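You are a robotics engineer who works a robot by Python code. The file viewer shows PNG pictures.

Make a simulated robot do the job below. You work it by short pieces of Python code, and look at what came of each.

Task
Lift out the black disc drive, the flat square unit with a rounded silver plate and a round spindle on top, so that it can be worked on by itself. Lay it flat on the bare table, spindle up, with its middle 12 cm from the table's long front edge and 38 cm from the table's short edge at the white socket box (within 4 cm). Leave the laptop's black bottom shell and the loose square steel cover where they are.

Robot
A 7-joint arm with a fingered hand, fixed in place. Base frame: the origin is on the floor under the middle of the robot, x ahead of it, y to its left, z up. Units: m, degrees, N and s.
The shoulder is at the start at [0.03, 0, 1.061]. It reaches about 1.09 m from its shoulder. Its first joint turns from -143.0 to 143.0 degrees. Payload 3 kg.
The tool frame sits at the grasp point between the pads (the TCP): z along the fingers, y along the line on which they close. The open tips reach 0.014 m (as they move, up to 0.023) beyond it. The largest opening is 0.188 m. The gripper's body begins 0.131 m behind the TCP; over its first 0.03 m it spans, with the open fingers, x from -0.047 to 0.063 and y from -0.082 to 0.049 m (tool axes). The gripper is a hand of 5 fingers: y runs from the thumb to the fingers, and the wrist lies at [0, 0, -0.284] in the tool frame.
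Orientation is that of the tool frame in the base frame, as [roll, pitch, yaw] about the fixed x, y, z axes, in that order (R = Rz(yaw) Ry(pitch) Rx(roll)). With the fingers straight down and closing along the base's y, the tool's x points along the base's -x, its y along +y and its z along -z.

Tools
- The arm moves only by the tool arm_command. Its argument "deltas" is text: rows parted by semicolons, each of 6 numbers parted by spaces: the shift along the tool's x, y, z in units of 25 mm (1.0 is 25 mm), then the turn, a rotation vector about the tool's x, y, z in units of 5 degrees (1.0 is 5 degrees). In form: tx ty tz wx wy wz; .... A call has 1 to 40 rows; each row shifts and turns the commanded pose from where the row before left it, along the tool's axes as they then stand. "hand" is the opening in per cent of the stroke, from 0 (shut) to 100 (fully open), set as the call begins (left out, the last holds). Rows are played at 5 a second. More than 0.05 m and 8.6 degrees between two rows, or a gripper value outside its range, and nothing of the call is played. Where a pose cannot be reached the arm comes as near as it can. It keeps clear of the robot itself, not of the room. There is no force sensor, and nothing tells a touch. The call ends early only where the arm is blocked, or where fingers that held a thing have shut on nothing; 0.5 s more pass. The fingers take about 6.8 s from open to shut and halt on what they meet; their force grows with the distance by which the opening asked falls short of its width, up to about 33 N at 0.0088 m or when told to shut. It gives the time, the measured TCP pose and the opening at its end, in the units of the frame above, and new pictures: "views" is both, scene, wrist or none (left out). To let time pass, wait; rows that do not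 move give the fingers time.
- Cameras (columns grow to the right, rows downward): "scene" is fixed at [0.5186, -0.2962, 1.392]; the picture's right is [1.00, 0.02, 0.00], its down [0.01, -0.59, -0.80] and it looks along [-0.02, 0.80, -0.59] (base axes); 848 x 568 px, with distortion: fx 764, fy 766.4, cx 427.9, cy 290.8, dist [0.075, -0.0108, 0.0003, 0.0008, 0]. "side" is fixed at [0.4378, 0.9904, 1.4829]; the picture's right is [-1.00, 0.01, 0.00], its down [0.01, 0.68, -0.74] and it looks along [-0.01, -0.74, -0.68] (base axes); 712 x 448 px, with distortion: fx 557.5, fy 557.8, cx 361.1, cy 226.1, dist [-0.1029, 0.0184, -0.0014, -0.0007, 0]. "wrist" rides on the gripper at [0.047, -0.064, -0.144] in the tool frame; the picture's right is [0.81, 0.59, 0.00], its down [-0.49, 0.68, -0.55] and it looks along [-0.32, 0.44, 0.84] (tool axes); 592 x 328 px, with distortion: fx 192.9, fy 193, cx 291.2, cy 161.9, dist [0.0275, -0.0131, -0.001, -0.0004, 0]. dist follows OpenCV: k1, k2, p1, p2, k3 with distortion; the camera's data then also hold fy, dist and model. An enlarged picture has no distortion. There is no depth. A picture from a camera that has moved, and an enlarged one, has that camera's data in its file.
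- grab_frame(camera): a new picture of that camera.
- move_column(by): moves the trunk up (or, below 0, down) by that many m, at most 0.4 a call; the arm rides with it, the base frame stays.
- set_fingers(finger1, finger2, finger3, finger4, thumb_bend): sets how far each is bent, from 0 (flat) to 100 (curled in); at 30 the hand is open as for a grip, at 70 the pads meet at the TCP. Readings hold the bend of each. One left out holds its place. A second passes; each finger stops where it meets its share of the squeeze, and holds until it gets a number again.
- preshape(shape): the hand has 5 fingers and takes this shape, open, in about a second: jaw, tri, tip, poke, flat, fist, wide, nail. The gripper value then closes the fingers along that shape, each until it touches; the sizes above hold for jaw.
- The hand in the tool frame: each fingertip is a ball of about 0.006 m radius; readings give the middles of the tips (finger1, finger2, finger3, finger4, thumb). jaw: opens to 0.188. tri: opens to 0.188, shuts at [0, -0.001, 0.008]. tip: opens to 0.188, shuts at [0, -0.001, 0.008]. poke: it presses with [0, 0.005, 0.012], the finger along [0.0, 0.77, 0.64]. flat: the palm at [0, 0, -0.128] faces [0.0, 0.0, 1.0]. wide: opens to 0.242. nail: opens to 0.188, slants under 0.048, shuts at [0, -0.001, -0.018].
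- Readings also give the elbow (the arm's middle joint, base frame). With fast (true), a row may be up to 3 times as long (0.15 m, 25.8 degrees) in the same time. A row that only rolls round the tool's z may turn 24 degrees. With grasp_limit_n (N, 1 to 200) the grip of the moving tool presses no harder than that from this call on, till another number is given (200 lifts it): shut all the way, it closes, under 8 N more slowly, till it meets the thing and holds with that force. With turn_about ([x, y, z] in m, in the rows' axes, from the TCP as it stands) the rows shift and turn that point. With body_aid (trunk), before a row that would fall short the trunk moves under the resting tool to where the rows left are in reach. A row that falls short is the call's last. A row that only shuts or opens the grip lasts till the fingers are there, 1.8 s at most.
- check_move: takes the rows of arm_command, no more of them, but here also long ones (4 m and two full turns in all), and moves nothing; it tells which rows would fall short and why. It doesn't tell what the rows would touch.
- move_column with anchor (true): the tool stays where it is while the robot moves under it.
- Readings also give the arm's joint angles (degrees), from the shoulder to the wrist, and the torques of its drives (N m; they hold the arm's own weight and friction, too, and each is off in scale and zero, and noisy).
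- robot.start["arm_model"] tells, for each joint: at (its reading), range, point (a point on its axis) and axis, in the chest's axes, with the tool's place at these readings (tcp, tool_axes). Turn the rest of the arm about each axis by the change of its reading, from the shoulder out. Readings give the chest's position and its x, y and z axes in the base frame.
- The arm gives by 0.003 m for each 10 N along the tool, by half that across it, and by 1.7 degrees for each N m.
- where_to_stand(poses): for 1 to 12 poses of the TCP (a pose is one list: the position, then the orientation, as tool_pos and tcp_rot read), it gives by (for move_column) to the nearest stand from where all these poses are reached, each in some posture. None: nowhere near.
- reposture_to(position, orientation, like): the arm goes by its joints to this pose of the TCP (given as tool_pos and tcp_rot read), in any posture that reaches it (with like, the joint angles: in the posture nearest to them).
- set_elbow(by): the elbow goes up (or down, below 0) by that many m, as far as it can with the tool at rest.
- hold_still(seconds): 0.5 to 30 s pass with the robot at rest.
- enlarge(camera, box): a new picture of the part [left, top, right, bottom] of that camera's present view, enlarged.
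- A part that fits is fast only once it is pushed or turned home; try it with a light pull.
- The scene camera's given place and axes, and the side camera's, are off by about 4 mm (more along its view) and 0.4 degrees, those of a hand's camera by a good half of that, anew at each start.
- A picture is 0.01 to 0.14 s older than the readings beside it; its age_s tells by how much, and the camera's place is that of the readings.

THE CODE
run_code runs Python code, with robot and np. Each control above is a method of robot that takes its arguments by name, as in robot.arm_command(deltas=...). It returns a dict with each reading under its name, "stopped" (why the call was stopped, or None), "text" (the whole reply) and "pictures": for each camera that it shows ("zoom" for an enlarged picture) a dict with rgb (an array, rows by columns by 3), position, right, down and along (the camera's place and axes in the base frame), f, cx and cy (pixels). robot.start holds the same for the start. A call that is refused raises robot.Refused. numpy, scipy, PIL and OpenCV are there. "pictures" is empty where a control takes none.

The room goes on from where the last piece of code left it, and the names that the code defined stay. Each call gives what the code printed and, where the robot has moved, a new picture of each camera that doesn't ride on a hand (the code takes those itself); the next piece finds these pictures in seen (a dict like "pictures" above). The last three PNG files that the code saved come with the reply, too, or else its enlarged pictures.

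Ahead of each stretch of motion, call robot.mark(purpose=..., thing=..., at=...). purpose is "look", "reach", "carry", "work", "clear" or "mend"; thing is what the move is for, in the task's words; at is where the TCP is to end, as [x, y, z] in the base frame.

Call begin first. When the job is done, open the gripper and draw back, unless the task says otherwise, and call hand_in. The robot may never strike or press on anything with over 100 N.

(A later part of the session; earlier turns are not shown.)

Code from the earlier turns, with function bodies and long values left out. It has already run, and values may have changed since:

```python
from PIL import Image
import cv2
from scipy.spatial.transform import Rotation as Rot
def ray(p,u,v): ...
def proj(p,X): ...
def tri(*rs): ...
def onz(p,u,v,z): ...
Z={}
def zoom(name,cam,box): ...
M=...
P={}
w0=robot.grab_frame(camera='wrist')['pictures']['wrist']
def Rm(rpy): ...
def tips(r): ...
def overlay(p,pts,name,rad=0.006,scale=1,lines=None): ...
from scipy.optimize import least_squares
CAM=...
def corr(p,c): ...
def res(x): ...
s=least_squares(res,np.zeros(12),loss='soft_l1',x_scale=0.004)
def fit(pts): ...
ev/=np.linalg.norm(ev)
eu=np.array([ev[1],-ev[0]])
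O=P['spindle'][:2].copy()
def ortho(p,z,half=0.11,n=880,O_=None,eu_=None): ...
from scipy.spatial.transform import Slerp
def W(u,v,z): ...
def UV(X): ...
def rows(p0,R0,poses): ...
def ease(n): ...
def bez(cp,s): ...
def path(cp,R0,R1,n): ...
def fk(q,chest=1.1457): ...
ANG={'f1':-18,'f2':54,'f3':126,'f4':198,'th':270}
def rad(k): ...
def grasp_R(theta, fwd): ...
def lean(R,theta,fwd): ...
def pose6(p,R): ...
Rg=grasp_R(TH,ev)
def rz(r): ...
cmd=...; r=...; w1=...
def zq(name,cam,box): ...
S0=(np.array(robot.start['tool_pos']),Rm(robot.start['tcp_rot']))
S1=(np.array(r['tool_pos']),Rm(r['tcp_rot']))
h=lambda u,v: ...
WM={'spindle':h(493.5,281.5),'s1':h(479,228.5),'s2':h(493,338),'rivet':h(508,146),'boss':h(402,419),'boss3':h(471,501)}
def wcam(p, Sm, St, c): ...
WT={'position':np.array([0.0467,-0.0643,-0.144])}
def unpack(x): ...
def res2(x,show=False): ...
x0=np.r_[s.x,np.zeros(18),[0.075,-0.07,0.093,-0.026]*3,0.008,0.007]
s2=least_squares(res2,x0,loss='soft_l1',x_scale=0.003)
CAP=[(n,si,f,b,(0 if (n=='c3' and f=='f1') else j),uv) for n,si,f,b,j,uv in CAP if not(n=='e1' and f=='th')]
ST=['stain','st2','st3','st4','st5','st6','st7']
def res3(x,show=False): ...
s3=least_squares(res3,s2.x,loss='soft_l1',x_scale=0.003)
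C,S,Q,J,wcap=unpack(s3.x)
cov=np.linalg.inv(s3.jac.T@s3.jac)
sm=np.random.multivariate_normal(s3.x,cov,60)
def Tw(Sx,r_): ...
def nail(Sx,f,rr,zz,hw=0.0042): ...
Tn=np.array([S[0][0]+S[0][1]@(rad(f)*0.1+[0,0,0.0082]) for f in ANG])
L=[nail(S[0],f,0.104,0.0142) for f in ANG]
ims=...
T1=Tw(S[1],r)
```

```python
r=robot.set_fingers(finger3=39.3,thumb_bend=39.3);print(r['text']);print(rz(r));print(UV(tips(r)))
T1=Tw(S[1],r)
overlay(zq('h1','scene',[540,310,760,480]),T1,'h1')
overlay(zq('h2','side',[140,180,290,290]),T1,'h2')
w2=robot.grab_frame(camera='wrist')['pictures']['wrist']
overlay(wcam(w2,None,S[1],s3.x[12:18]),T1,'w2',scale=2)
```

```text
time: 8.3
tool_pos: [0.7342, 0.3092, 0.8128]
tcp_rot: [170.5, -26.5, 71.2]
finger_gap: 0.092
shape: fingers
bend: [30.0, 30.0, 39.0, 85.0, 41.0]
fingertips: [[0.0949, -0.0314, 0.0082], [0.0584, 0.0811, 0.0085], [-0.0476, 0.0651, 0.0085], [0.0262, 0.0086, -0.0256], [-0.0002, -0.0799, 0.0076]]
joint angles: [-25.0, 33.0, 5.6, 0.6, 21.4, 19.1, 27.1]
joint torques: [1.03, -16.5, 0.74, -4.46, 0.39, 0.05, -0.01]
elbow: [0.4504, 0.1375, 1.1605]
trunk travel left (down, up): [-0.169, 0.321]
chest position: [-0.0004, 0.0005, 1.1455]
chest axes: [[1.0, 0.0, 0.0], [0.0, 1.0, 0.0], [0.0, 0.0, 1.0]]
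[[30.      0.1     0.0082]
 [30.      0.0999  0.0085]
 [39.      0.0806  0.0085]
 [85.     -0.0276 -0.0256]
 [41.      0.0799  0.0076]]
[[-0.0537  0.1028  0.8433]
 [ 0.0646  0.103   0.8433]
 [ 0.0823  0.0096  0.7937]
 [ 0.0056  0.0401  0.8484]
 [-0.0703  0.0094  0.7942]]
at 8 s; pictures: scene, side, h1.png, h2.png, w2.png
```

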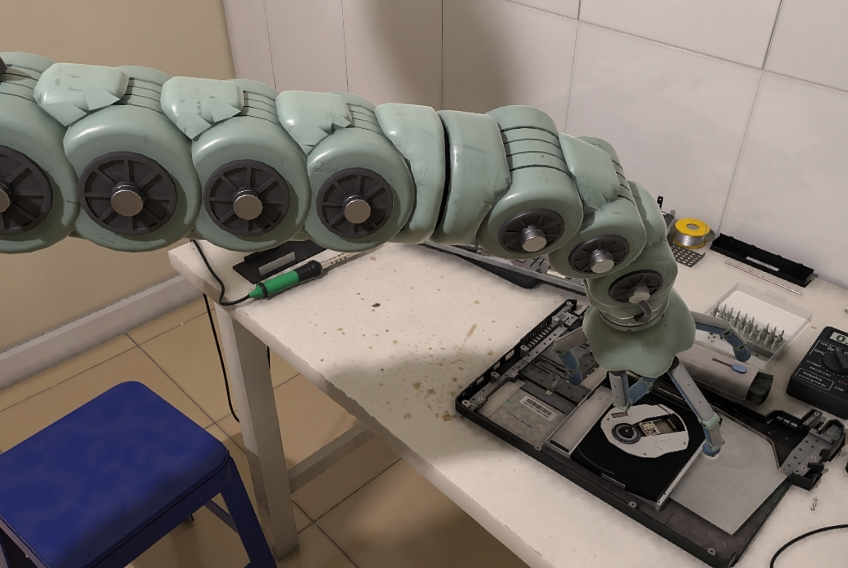

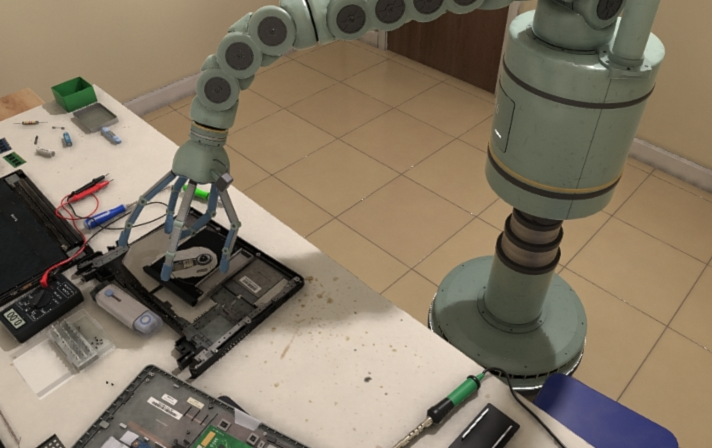

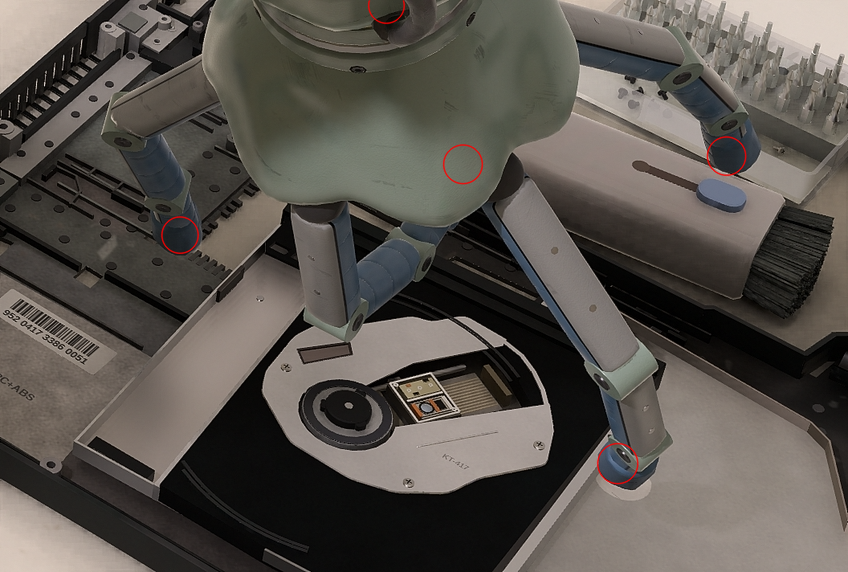

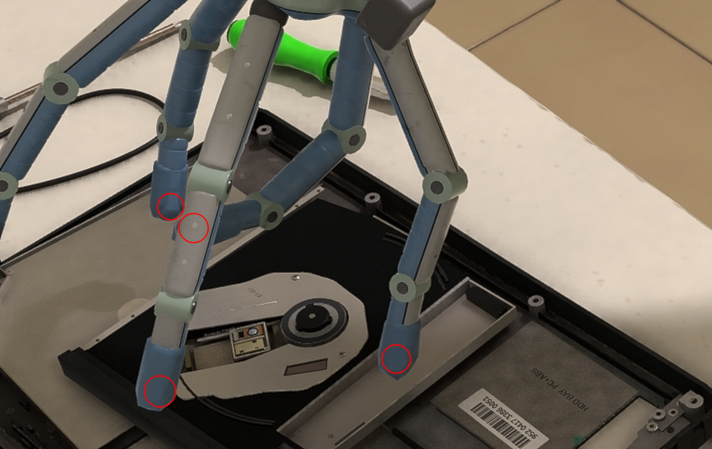

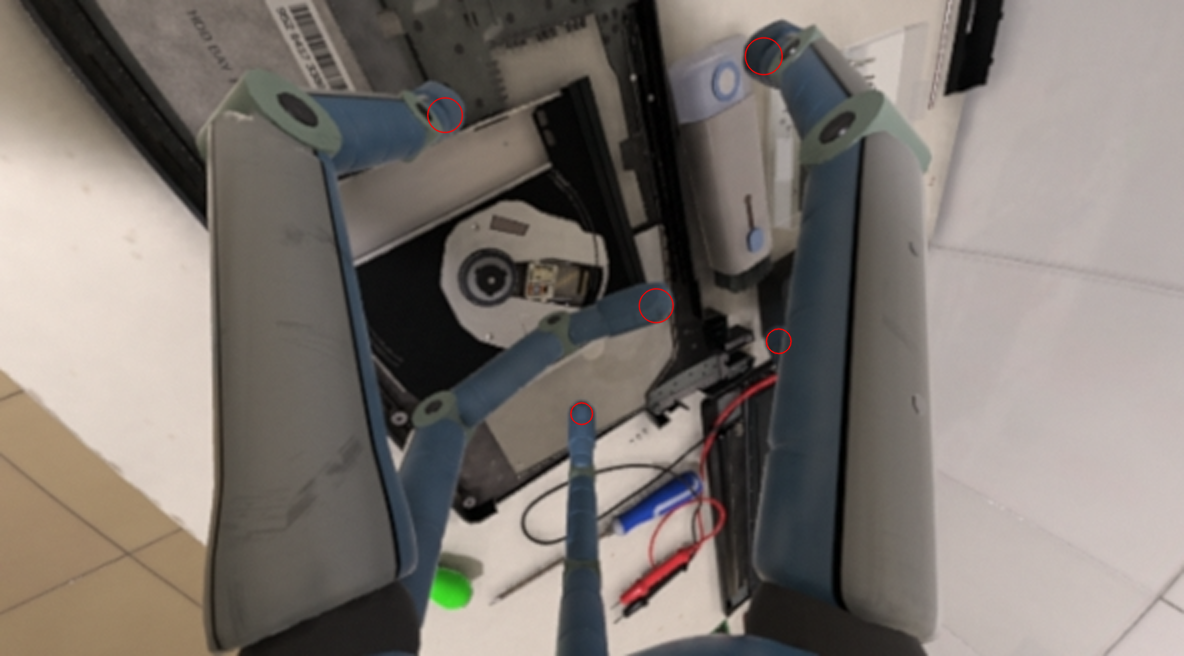

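```python
Rg2=Rot.from_rotvec(np.r_[ev,0]*-0.7,degrees=True).as_matrix()@Rg
ft=np.array(r['fingertips'])
p2=cmd[0]+np.r_[-0.0021*eu+0.0005*ev,-0.0300]
print(UV(cmd[0]+ft@Rg.T)[[2,4]],UV(p2+ft@Rg2.T)[[2,4]])
pl=path([cmd[0],p2+[0,0,0.018],p2+[0,0,0.009],p2],Rg,Rg2,8)
r=robot.arm_command(deltas=rows(*cmd,pl),views='wrist');cmd=(p2,Rg2);print(r['text']);print(p2,UV(tips(r)))
def now(r):return np.array(r['tool_pos']),Rm(r['tcp_rot'])
T1=tips(r)
overlay(zq('i1','scene',[650,420,790,514]),T1,'i1')
overlay(zq('i2','side',[150,225,270,310]),T1,'i2')
overlay(zq('i3','scene',[510,345,650,439]),T1,'i3')
```

```text
[[ 0.0804  0.0096  0.7939]
 [-0.0721  0.0094  0.7948]] [[ 0.0786  0.0101  0.7648]
 [-0.074   0.0099  0.7639]]
time: 10.4
tool_pos: [0.7325, 0.3113, 0.7845]
tcp_rot: [170.0, -26.2, 71.6]
finger_gap: 0.0922
shape: fingers
bend: [30.0, 30.0, 39.0, 85.0, 41.0]
fingertips: [[0.0949, -0.0314, 0.0082], [0.0584, 0.0811, 0.0085], [-0.0476, 0.0651, 0.0085], [0.0262, 0.0086, -0.0256], [0.0004, -0.0811, 0.0079]]
joint angles: [-24.9, 34.8, 5.1, -0.6, 21.3, 18.9, 27.9]
joint torques: [1.21, -16.47, 1.37, -4.15, 0.28, -0.1, 0.02]
elbow: [0.4528, 0.1392, 1.133]
joints allow a turn about the tool's z of: [140.0, -210.0]
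trunk travel left (down, up): [-0.169, 0.321]
chest position: [-0.0004, 0.0006, 1.1455]
chest axes: [[1.0, 0.0, 0.0], [0.0, 1.0, -0.0001], [0.0, 0.0001, 1.0]]
[0.7315 0.312  0.7832] [[-0.0568  0.1032  0.8143]
 [ 0.0615  0.1038  0.8154]
 [ 0.0799  0.0104  0.7661]
 [ 0.0026  0.0408  0.82  ]
 [-0.074   0.01    0.7651]]
at 10 s; pictures: scene, side, i1.png, i2.png, i3.png
```

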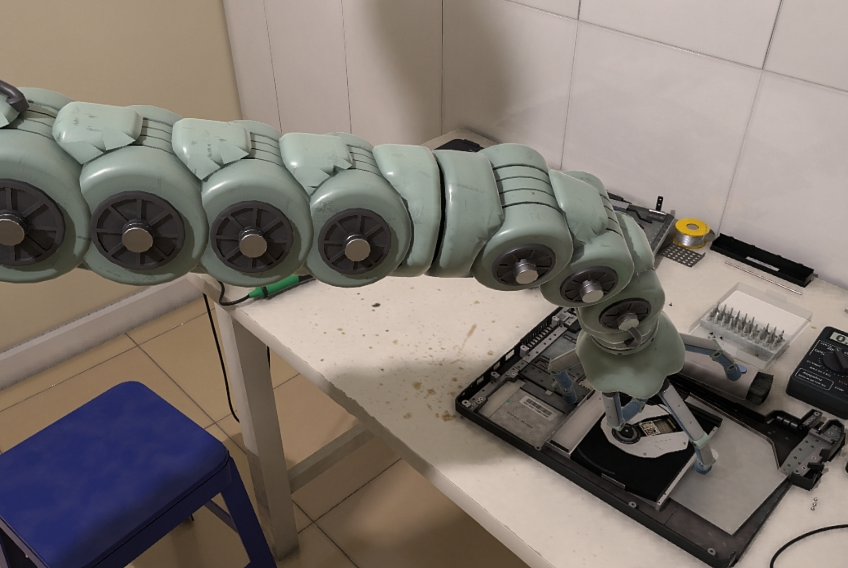

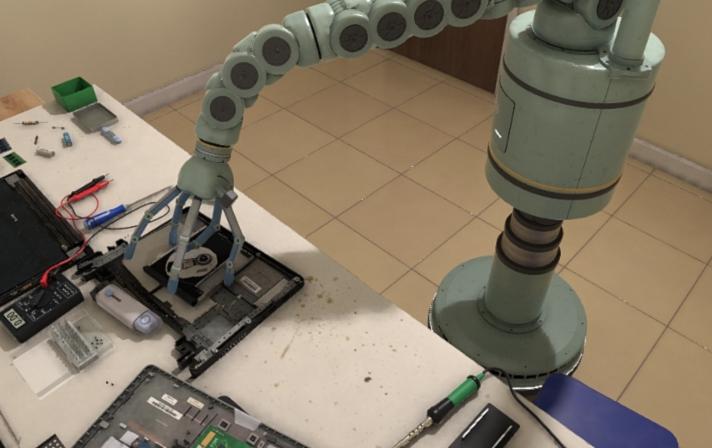

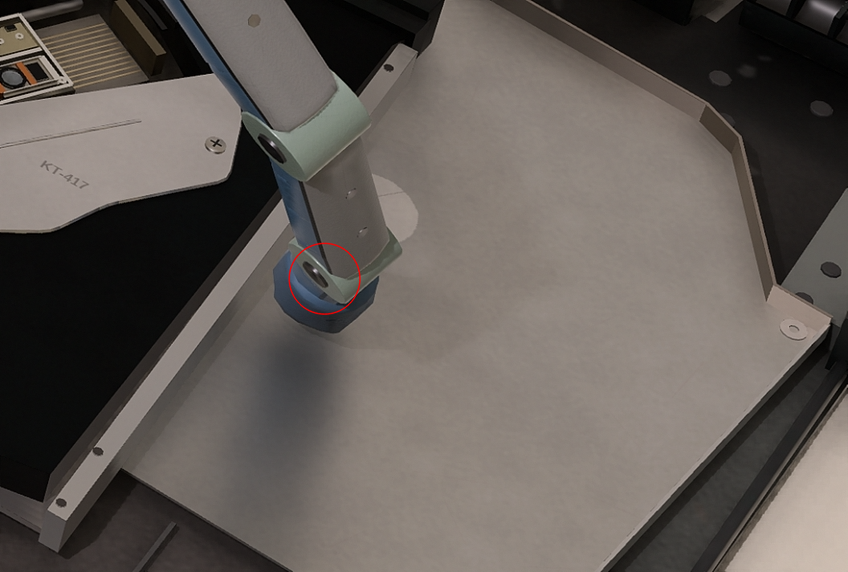

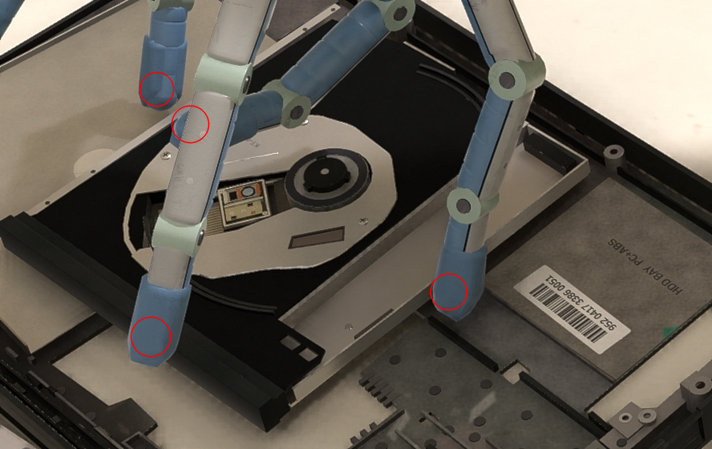

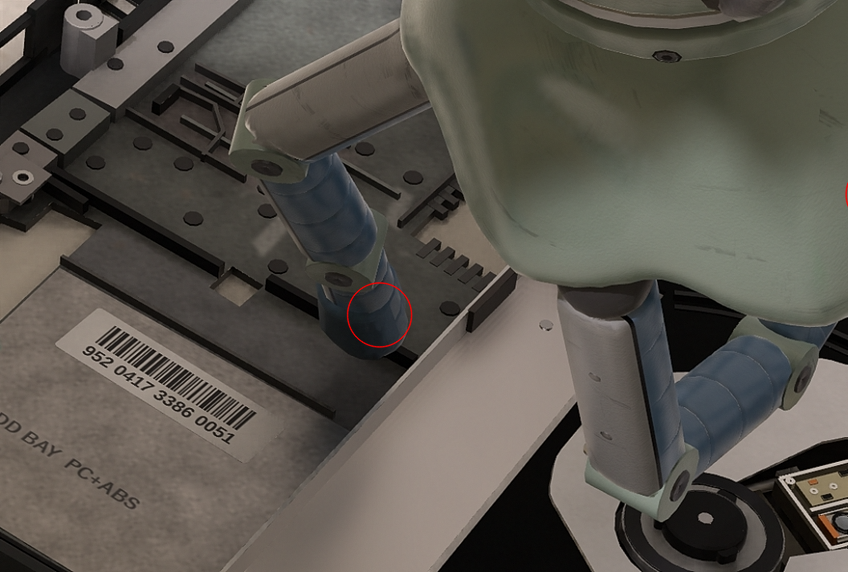

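```python
Tc=cmd[0]+np.array(r['fingertips'])@cmd[1].T
overlay(zq('j1','side',[118,195,236,269]),Tc,'j1')
a=Z['i1']['rgb'][200:420,220:480];b=Z['j1']['rgb'][170:390,210:470]
Image.fromarray(cv2.resize(np.hstack([a,b]),None,fx=2.5,fy=2.5,interpolation=cv2.INTER_CUBIC)).save('o1.png')
X,e=tri(ray(Q['i3'],372,359),ray(Q['i2'],458,321));print('thumb nail',UV(X),e)
for z in(0.755,0.757,0.759):print(z,UV(onz(Q['i1'],337,333,z)),UV(onz(Q['i2'],180,103,z)),UV(onz(Q['i2'],173,108,z)))
for z in(0.754,0.755,0.756):print('cover edge',z,UV(onz(Q['i1'],121,468,z)),UV(onz(Q['a3'],330,55,z)),'rail foot',UV(onz(Q['i1'],58,553,z)),UV(onz(Q['i1'],66,517,0.7629)))
X,e=tri(ray(Q['i1'],793,328),ray(Q['g2'],4,343));print('cover hole',UV(X),e)
wz=robot.enlarge(camera='wrist',box=[190,30,400,230])['pictures']['zoom'];Image.fromarray(wz['rgb']).save('wz.png')
```

```text
thumb nail [[-0.0752  0.0106  0.7519]] [np.float64(0.0006993228154382813), np.float64(0.0006993228154381433)]
0.755 [[0.0844 0.0109 0.755 ]] [[0.0788 0.0041 0.755 ]] [[0.0787 0.0073 0.755 ]]
0.757 [[0.0848 0.0091 0.757 ]] [[0.0768 0.0051 0.757 ]] [[0.0766 0.0083 0.757 ]]
0.759 [[0.0852 0.0072 0.759 ]] [[0.0747 0.0061 0.759 ]] [[0.0746 0.0093 0.759 ]]
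cover edge 0.754 [[ 0.0692 -0.0382  0.754 ]] [[ 0.0787 -0.0386  0.754 ]] rail foot [[ 0.0693 -0.0605  0.754 ]] [[ 0.069  -0.0605  0.7629]]
cover edge 0.755 [[ 0.0695 -0.039   0.755 ]] [[ 0.0777 -0.038   0.755 ]] rail foot [[ 0.0695 -0.0613  0.755 ]] [[ 0.069  -0.0605  0.7629]]
cover edge 0.756 [[ 0.0697 -0.0398  0.756 ]] [[ 0.0767 -0.0375  0.756 ]] rail foot [[ 0.0698 -0.0622  0.756 ]] [[ 0.069  -0.0605  0.7629]]
cover hole [[0.1431 0.0629 0.7544]] [np.float64(0.00018631614276964017), np.float64(0.00018631614276934377)]
at 10 s; pictures: j1.png, o1.png, wz.png
```

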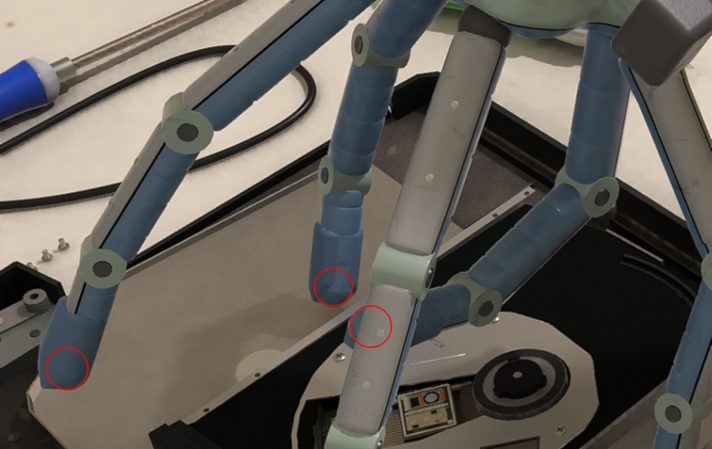

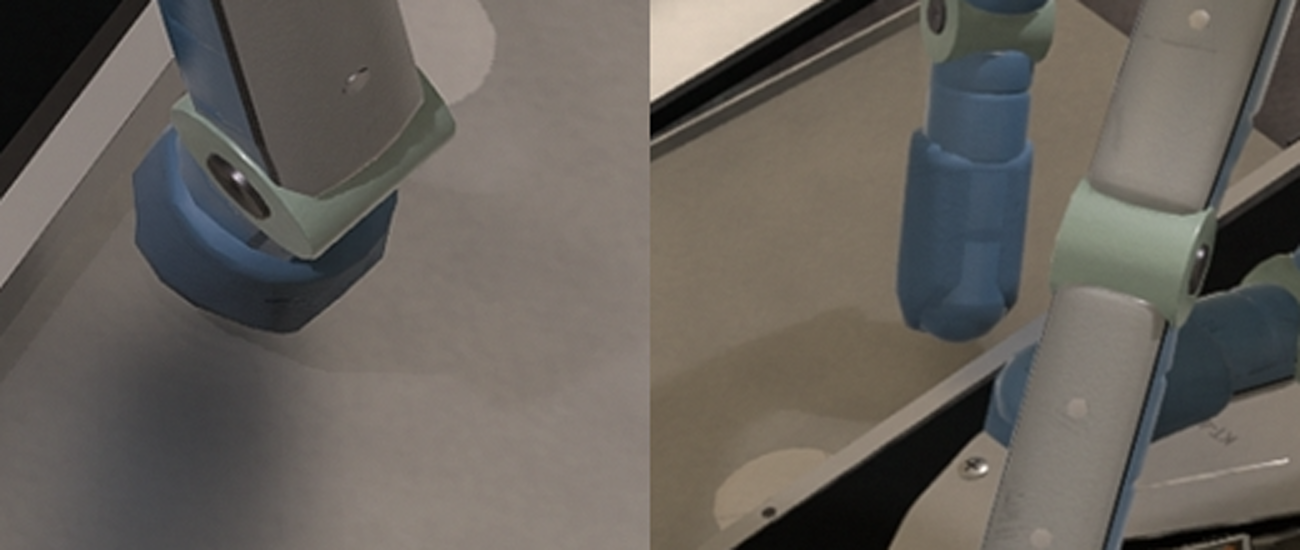

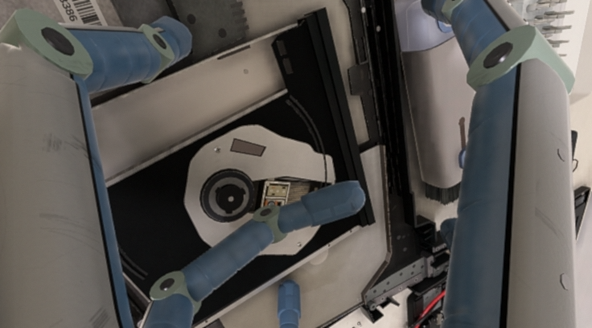

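```python
p3=cmd[0]+[0,0,-0.0018]
r=robot.arm_command(deltas=rows(*cmd,[(p3,Rg2)]));cmd=(p3,Rg2);print(r['tool_pos'],p3,UV(tips(r))[[2,4]])
r=robot.set_fingers(finger3=44.5,thumb_bend=44.5);print(r['text']);print(rz(r));print(UV(tips(r)))
T1=tips(r)
overlay(zq('k1','scene',[650,420,790,514]),T1,'k1')
overlay(zq('k2','side',[150,225,270,310]),T1,'k2')
overlay(zq('k3','scene',[510,345,650,439]),T1,'k3')
```

```text
[0.7318, 0.3126, 0.7819] [0.7315 0.312  0.7814] [[ 0.0785  0.011   0.7635]
 [-0.0754  0.0106  0.7625]]
time: 11.9
tool_pos: [0.7317, 0.3113, 0.7849]
tcp_rot: [169.9, -26.0, 71.6]
finger_gap: 0.0856
shape: fingers
bend: [30.0, 30.0, 42.0, 85.0, 47.0]
fingertips: [[0.0949, -0.0314, 0.0082], [0.0584, 0.0811, 0.0085], [-0.0418, 0.0579, 0.007], [0.0262, 0.0086, -0.0256], [0.0002, -0.063, 0.0076]]
joint angles: [-24.9, 34.8, 5.1, -0.6, 21.2, 18.9, 27.9]
joint torques: [1.72, -7.08, 1.24, 5.43, -0.12, 0.34, 0.0]
elbow: [0.4498, 0.1426, 1.1362]
trunk travel left (down, up): [-0.169, 0.321]
chest position: [-0.0009, 0.0004, 1.1456]
chest axes: [[1.0, 0.0, 0.0004], [0.0, 1.0, 0.0001], [-0.0004, -0.0001, 1.0]]
[[30.      0.1     0.0082]
 [30.      0.0999  0.0085]
 [42.      0.0714  0.007 ]
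 [85.     -0.0276 -0.0256]
 [47.      0.063   0.0076]]
[[-0.0575  0.1028  0.8143]
 [ 0.0608  0.1033  0.8158]
 [ 0.0706  0.012   0.7695]
 [ 0.0019  0.0404  0.8204]
 [-0.0574  0.0142  0.7683]]
at 12 s; pictures: scene, side, k1.png, k2.png, k3.png
```

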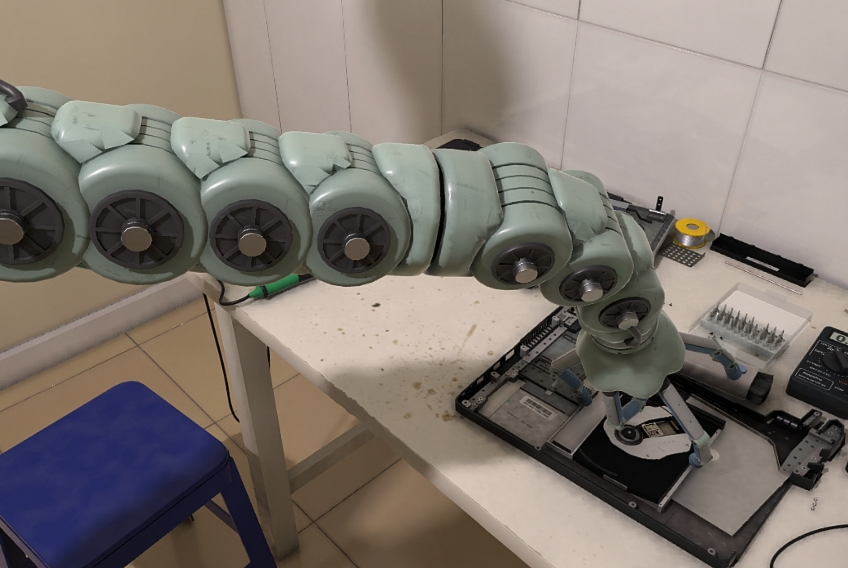

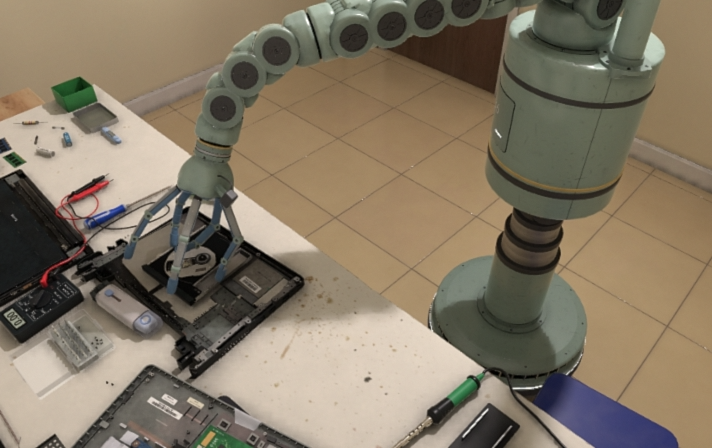

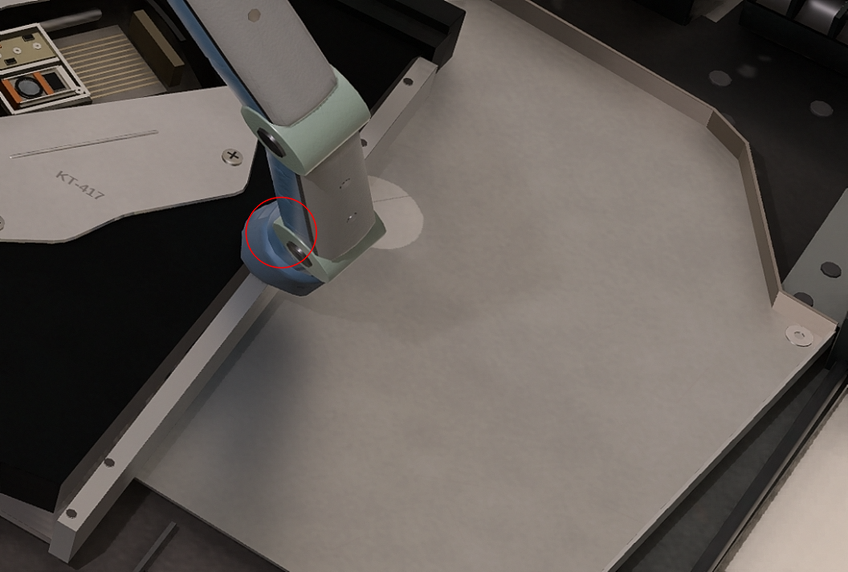

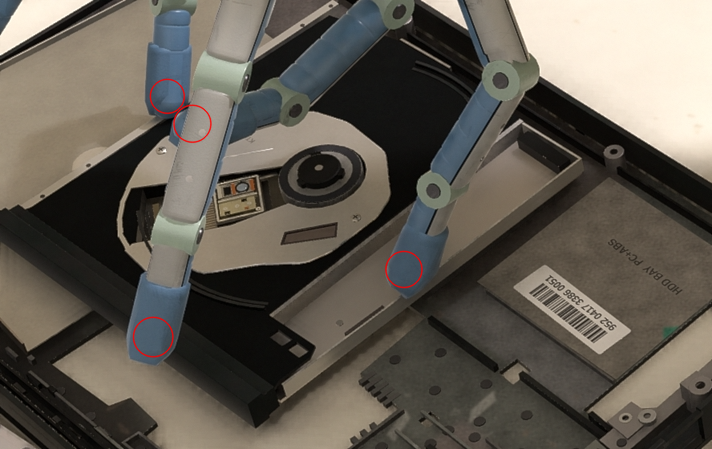

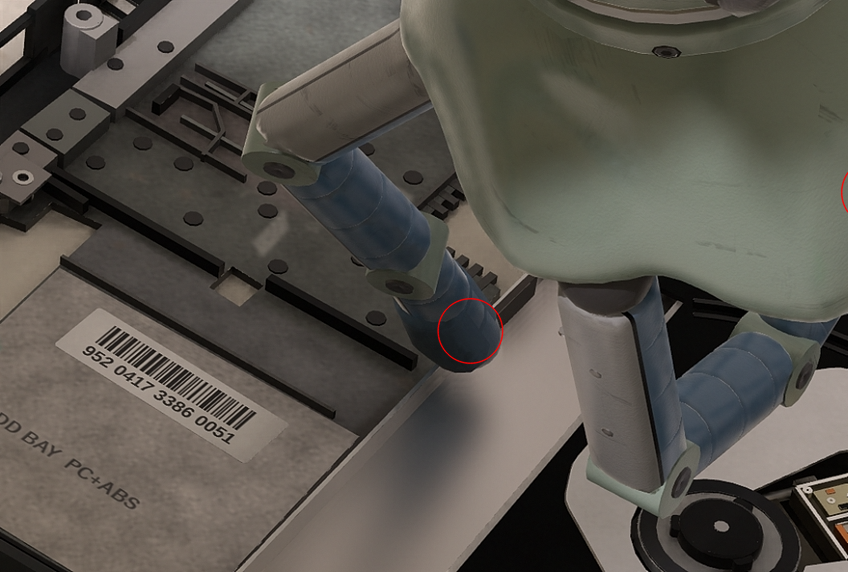

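```python
ims=[]
for i in range(2):
    r=robot.hold_still(seconds=0.5);print(r['time'],r['tool_pos'],r['bend'],r['joint torques']);print(rz(r)[[2,4]])
    wz=robot.enlarge(camera='wrist',box=[110,10,330,130])['pictures']['zoom'];ims.append(wz['rgb'])
Image.fromarray(np.vstack(ims)).save('wz.png')
T1=tips(r)
overlay(zq('k4','side',[170,225,288,299]),T1,'k4')
overlay(zq('k5','scene',[520,320,800,550]),T1,'k5')
```

```text
12.4 [0.7325, 0.3103, 0.7843] [30.0, 30.0, 42.0, 85.0, 46.0] [0.85, -7.69, 0.57, 0.96, 0.04, 0.7, -0.05]
[[42.      0.0714  0.007 ]
 [46.      0.0637  0.0073]]
12.9 [0.7343, 0.3108, 0.7859] [30.0, 30.0, 46.0, 85.0, 44.0] [0.49, -6.15, -1.12, 5.37, 0.08, 2.5, -0.13]
[[46.      0.0625  0.0082]
 [44.      0.0745  0.0084]]
at 13 s; pictures: scene, side, wz.png, k4.png, k5.png
```

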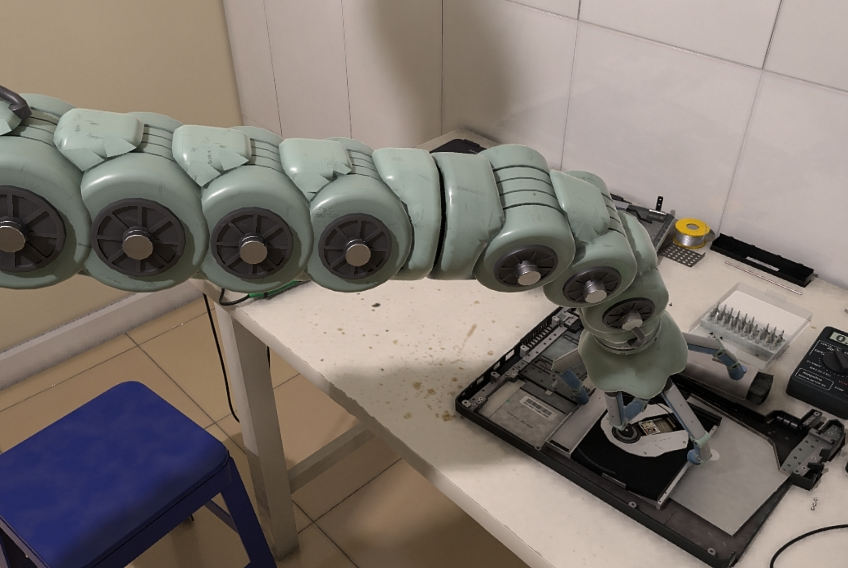

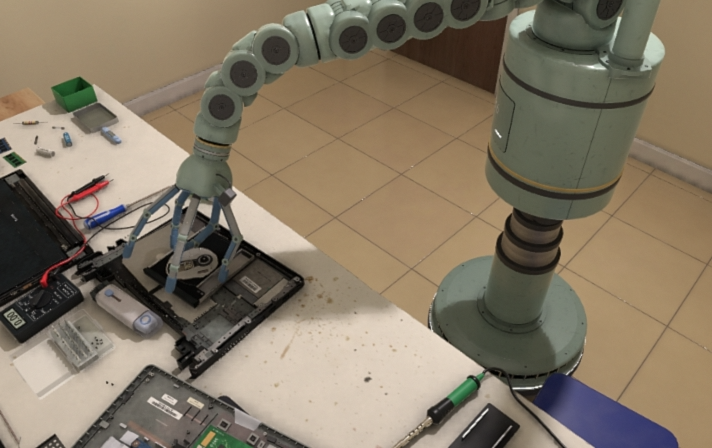

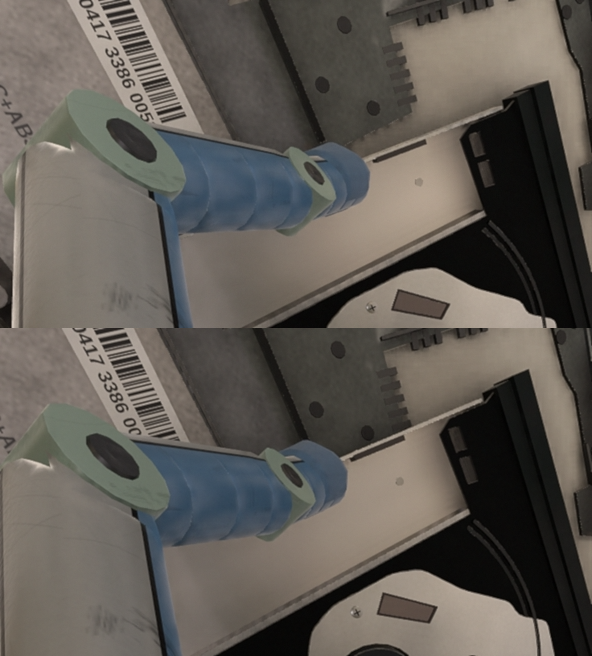

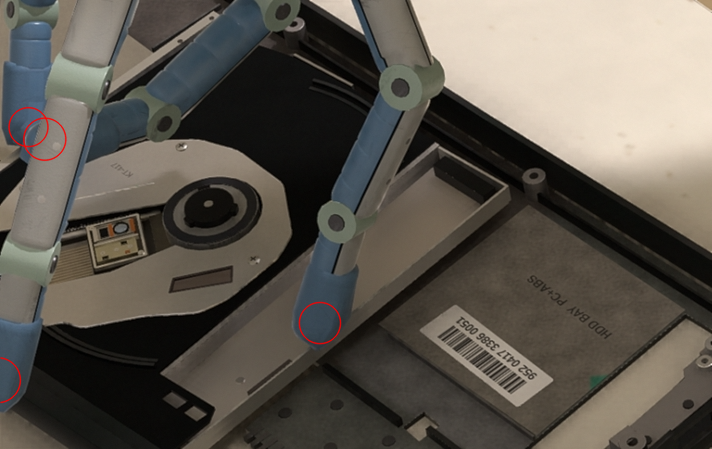

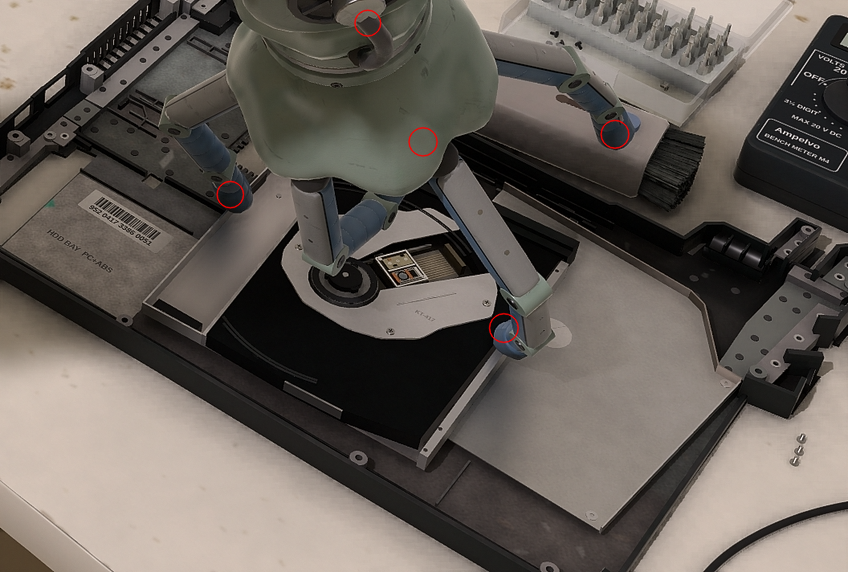

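```python
p4=cmd[0]+[0,0,0.013]
robot.mark(purpose='mend',thing='black disc drive',at=[float(a) for a in p4])
r=robot.arm_command(deltas=rows(*cmd,path([cmd[0],p4],Rg2,Rg2,3)));cmd=(p4,Rg2);print(r['text'],p4);print(rz(r)[[2,4]])
ims=[]
for i in range(4):
    r=robot.hold_still(seconds=0.5);print(r['time'],r['tool_pos'],r['bend'],r['joint torques']);print(rz(r)[[2,4]])
    wz=robot.enlarge(camera='wrist',box=[90,10,310,130])['pictures']['zoom'];ims.append(wz['rgb'])
Image.fromarray(np.vstack([np.hstack(ims[:2]),np.hstack(ims[2:])])).save('wz.png')
```

```text
time: 14.0
tool_pos: [0.7324, 0.311, 0.7953]
tcp_rot: [170.0, -26.1, 71.4]
finger_gap: 0.087
shape: fingers
bend: [30.0, 30.0, 44.0, 85.0, 45.0]
fingertips: [[0.0949, -0.0314, 0.0082], [0.0584, 0.0811, 0.0085], [-0.0401, 0.0551, 0.0084], [0.0262, 0.0086, -0.0256], [0.0003, -0.0681, 0.0077]]
joint angles: [-25.0, 33.8, 5.2, 0.3, 21.2, 18.6, 27.4]
joint torques: [1.04, -18.56, 0.89, -5.81, 0.36, -0.4, 0.03]
elbow: [0.4511, 0.1445, 1.1478]
joints allow a turn about the tool's z of: [140.0, -210.0]
trunk travel left (down, up): [-0.169, 0.321]
chest position: [-0.0003, 0.0005, 1.1455]
chest axes: [[1.0, 0.0, -0.0001], [0.0, 1.0, 0.0], [0.0001, 0.0, 1.0]] [0.7315 0.312  0.7944]
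[[44.      0.0681  0.0084]
 [45.      0.0681  0.0077]]
14.5 [0.7323, 0.3108, 0.7956] [30.0, 30.0, 49.0, 85.0, 45.0] [0.93, -15.96, 0.77, -4.16, 0.32, 0.0, 0.02]
[[49.      0.0557  0.0085]
 [45.      0.0681  0.0077]]
15.1 [0.7322, 0.3108, 0.7954] [30.0, 30.0, 49.0, 85.0, 45.0] [1.06, -16.43, 0.81, -4.44, 0.36, 0.02, 0.01]
[[49.      0.0557  0.0085]
 [45.      0.0666  0.008 ]]
15.6 [0.7322, 0.3108, 0.7954] [30.0, 30.0, 49.0, 85.0, 45.0] [1.01, -16.43, 1.08, -4.8, 0.34, -0.02, 0.01]
[[49.      0.0557  0.0085]
 [45.      0.0666  0.008 ]]
16.1 [0.7322, 0.3107, 0.7954] [30.0, 30.0, 49.0, 85.0, 45.0] [1.03, -16.39, 0.75, -4.52, 0.39, 0.01, -0.01]
[[49.      0.0557  0.0085]
 [45.      0.0666  0.008 ]]
at 16 s; pictures: scene, side, wz.png
```

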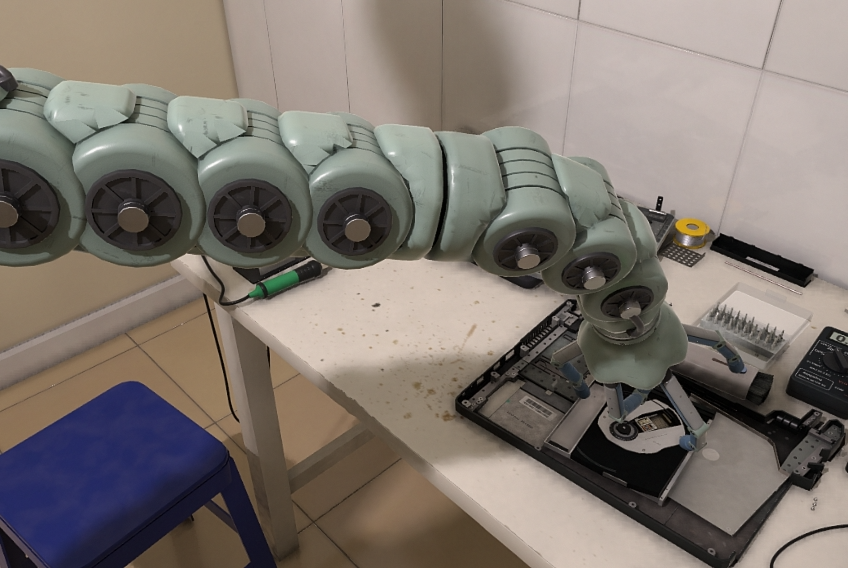

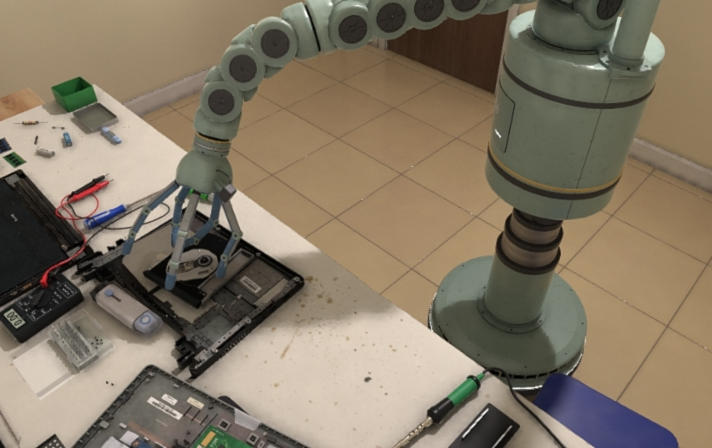

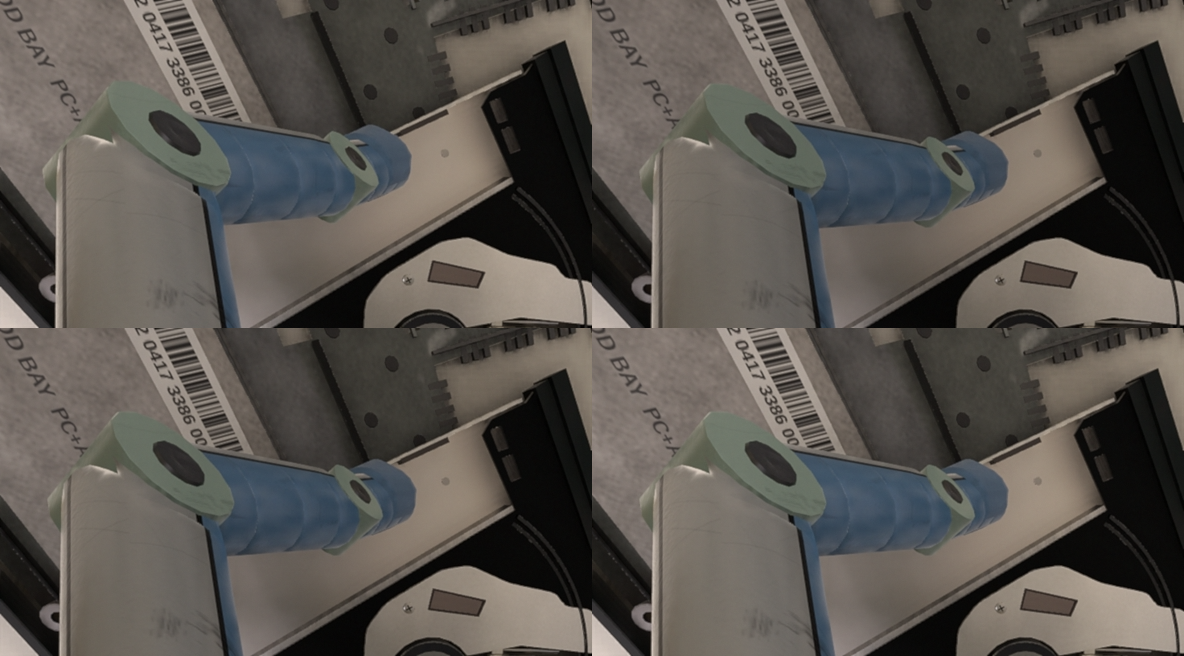

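```python
zq('m1','scene',[610,410,750,514]);zq('m2','side',[138,222,262,310]);zq('m3','scene',[510,365,650,459])
for n in('m1','m2','m3'):overlay(Q[n],[P[k] for k in('spindle','s1','s2','s3','h1','h2','h3','h4','traycorner','rivet','boss','boss2','wallend')],n,rad=0.0005)
```

```text
at 16 s; pictures: m1.png, m2.png, m3.png
```

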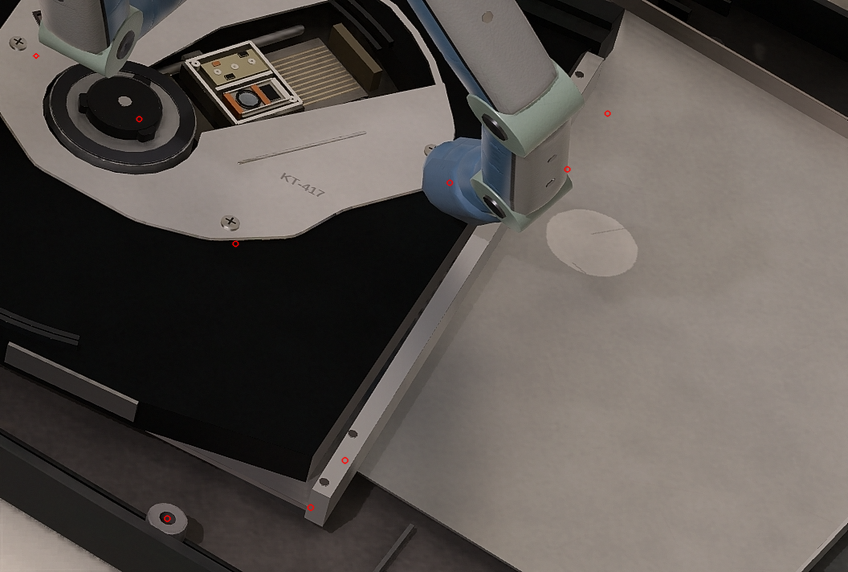

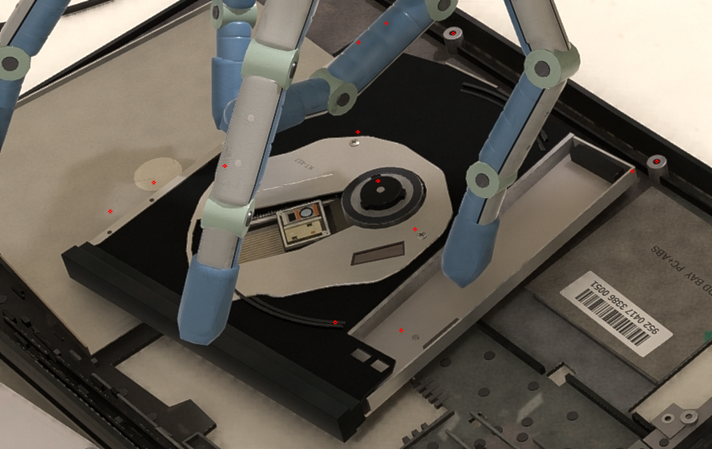

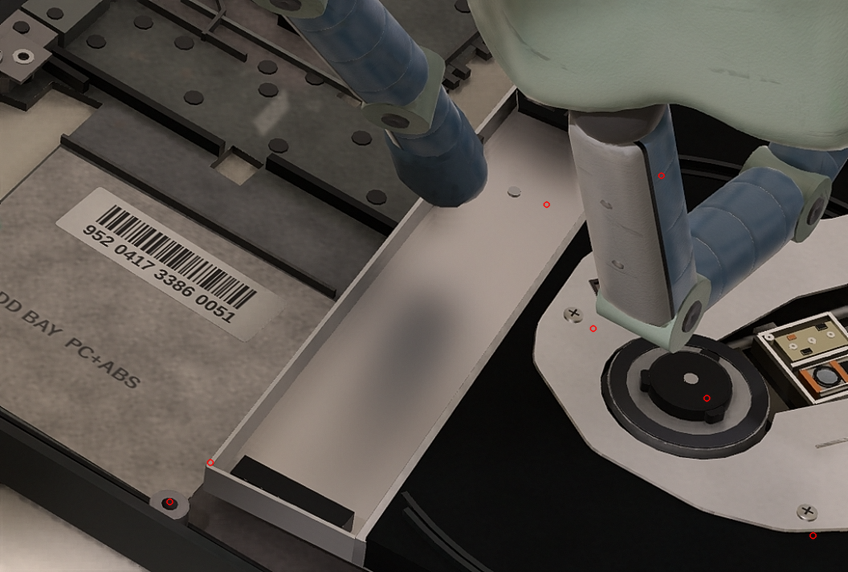

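```python
M2={'spindle':(('m1',124,101),('m2',381,189.5)),'s1':(('m1',17.5,43),('m2',421.5,235.5)),'s2':(('m1',230,221),('m2',354,142)),
'h4':(('m1',580,74),('m2',110,232)),'rivet':(('m3',514,191),('m2',415.5,337)),'traycorner':(('m3',205,463),('m2',634.5,168))}
P2={}
for k,v in M2.items():
    X,e=tri(*[ray(Q[n],u,w) for n,u,w in v]);P2[k]=X;print(k,UV(X)[0],UV(P[k])[0],np.round(e,4))
P2['h1']=onz(Q['m1'],324,482,P['h1'][2]);P2['h2']=onz(Q['m1'],353,434,P['h2'][2])
ks=[k for k in P2 if k!='traycorner']
A=np.array([P[k][:2] for k in ks]);B=np.array([P2[k][:2] for k in ks]);H=(A-A.mean(0)).T@(B-B.mean(0));ang=np.arctan2(H[0,1]-H[1,0],H[0,0]+H[1,1])
R2=np.array([[np.cos(ang),-np.sin(ang)],[np.sin(ang),np.cos(ang)]]);t2=B.mean(0)-R2@A.mean(0)
eu2,ev2,O2=R2@eu,R2@ev,R2@O+t2
def W2(u,v,z):return np.r_[O2+u*eu2+v*ev2,z]
def UV2(X):
    X=np.atleast_2d(X);return np.c_[(X[:,:2]-O2)@eu2,(X[:,:2]-O2)@ev2,X[:,2]]
print(np.degrees(ang),UV(np.r_[O2,0]))
F={'pad1':(('m3',376,197),('m2',446,363)),'pad2':(('m3',361,138),('m2',483,390)),'pad3':(('m3',278,145),('m2',531,387)),'pad1b':(('m3',376,197),('m2',488,356)),
'hdd rib L':(('m3',63,135),('m2',659,381)),'rib':(('m3',267,150),('m2',546,371)),'rib end':(('k3',416,355),('a3',480,320)),'hdd rib R':(('k3',335,412),('a3',533,294)),
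'label1':(('m3',98,187),('m2',645,358)),'label2':(('m3',54,222),('m2',671,329)),'label3':(('m3',283,299),('m2',559,291)),'label4':(('m3',243,341),('m2',590,270))}
for k,v in F.items():
    X,e=tri(*[ray(Q[n],u,w) for n,u,w in v]);print(k,UV2(X)[0],np.round(e,4))
print(UV2(tips(r))[[2,4]])
```

```text
spindle [-0.0054  0.003   0.7681] [-0.0009  0.0008  0.768 ] [0. 0.]
s1 [-0.0308  0.0069  0.7643] [-0.0264  0.0062  0.7642] [0.0001 0.0001]
s2 [ 0.0243 -0.0083  0.7646] [ 0.0277 -0.0127  0.7645] [0. 0.]
h4 [0.0583 0.0733 0.7626] [0.0669 0.067  0.7625] [0.0001 0.0001]
rivet [-0.059   0.0354  0.7562] [-0.0526  0.0364  0.7561] [0. 0.]
traycorner [-0.0629 -0.0644  0.7616] [-0.0627 -0.0631  0.761 ] [0.0001 0.0001]
3.569985613108298 [[-0.0042  0.0023  0.    ]]
pad1 [-0.0711  0.032   0.7493] [0.007 0.007]
pad2 [-0.0849  0.0373  0.7509] [0.0003 0.0003]
pad3 [-0.0971  0.0267  0.7503] [0.0004 0.0004]
pad1b [-0.075   0.0252  0.7504] [0.0003 0.0003]
hdd rib L [-0.1316  0.0015  0.7524] [0.0005 0.0005]
rib [-0.0974  0.0206  0.7532] [0.0005 0.0005]
rib end [-0.0631  0.0172  0.7538] [0.0003 0.0003]
hdd rib R [-0.0686 -0.0032  0.752 ] [0.0001 0.0001]
label1 [-0.1195 -0.0047  0.7504] [0.0002 0.0002]
label2 [-0.1198 -0.0189  0.7522] [0.0006 0.0006]
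label3 [-0.0752 -0.0099  0.7516] [0.0006 0.0006]
label4 [-0.0764 -0.0236  0.751 ] [0.0002 0.0002]
[[ 0.0611  0.01    0.7803]
 [-0.055   0.0146  0.778 ]]
at 16 s; pictures: none, as the robot has not moved
```

```python
Rg3=Rot.from_rotvec(np.r_[ev2,0]*-0.7,degrees=True).as_matrix()@grasp_R(28,ev2)
ftp=np.array([rad('f3')*0.0805+[0,0,0.0084],rad('th')*0.0805+[0,0,0.0079]])
p5=W2(0.0027,0.0095,0.7603)-Rg3@ftp.mean(0)
print(UV2(p5+ftp@Rg3.T))
ss=ease(10);sl=Slerp([0,1],Rot.from_matrix([cmd[1],Rg3]))
pl=[(bez([cmd[0],np.r_[p5[:2],cmd[0][2]],p5+[0,0,0.010],p5+[0,0,0.005],p5],s_),sl(1-(1-s_)**3).as_matrix()) for s_ in ss]
ck=robot.check_move(deltas=rows(*cmd,pl+[(p5-[0,0,0.002],Rg3)]))['text'];print(ck)
if ck.startswith('every'):
    robot.mark(purpose='mend',thing='black disc drive',at=[float(a) for a in p5])
    r=robot.set_fingers(finger3=39.3,thumb_bend=39.3);print(rz(r)[[2,4]])
    if rz(r)[[2,4],1].min()>0.078:
        r=robot.arm_command(deltas=rows(*cmd,pl),grasp_limit_n=10);cmd=(p5,Rg3);print(r['text'],p5);print(rz(r)[[2,4]]);print(UV2(tips(r))[[2,4]])
        T1=tips(r)
        overlay(zq('n1','scene',[650,420,790,514]),T1,'n1')
        overlay(zq('n2','side',[150,225,270,310]),T1,'n2')
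        overlay(zq('n3','scene',[510,345,650,439]),T1,'n3')
```

```text
[[ 0.0793  0.0096  0.761 ]
 [-0.0739  0.0094  0.7596]]
every row is in reach
fingertips at the last pose, as now bent (base frame): [[0.725, 0.411, 0.808], [0.821, 0.343, 0.809], [0.766, 0.275, 0.763], [0.736, 0.326, 0.813], [0.669, 0.341, 0.76]]
[[39.      0.079   0.0067]
 [41.      0.0817  0.008 ]]
time: 19.4
tool_pos: [0.73, 0.3152, 0.7803]
tcp_rot: [169.8, -26.1, 74.8]
finger_gap: 0.0938
shape: fingers
bend: [30.0, 30.0, 39.0, 85.0, 41.0]
fingertips: [[0.0949, -0.0314, 0.0082], [0.0584, 0.0811, 0.0085], [-0.0456, 0.062, 0.008], [0.0262, 0.0086, -0.0256], [0.0001, -0.0841, 0.0081]]
joint angles: [-20.3, 35.7, 2.2, -2.1, 20.2, 19.9, 27.1]
joint torques: [0.95, -12.26, 0.35, -3.06, 0.38, 0.8, -0.02]
elbow: [0.4525, 0.1349, 1.1163]
joints allow a turn about the tool's z of: [140.0, -200.0]
trunk travel left (down, up): [-0.169, 0.321]
chest position: [-0.0006, 0.0005, 1.1453]
chest axes: [[1.0, 0.0, 0.0002], [0.0, 1.0, 0.0], [-0.0002, 0.0, 1.0]] [0.7285 0.3167 0.7792]
[[39.      0.077   0.008 ]
 [41.      0.0841  0.0081]]
[[ 0.0778  0.0093  0.763 ]
 [-0.0753  0.0086  0.7598]]
at 19 s; pictures: scene, side, n1.png, n2.png, n3.png
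```

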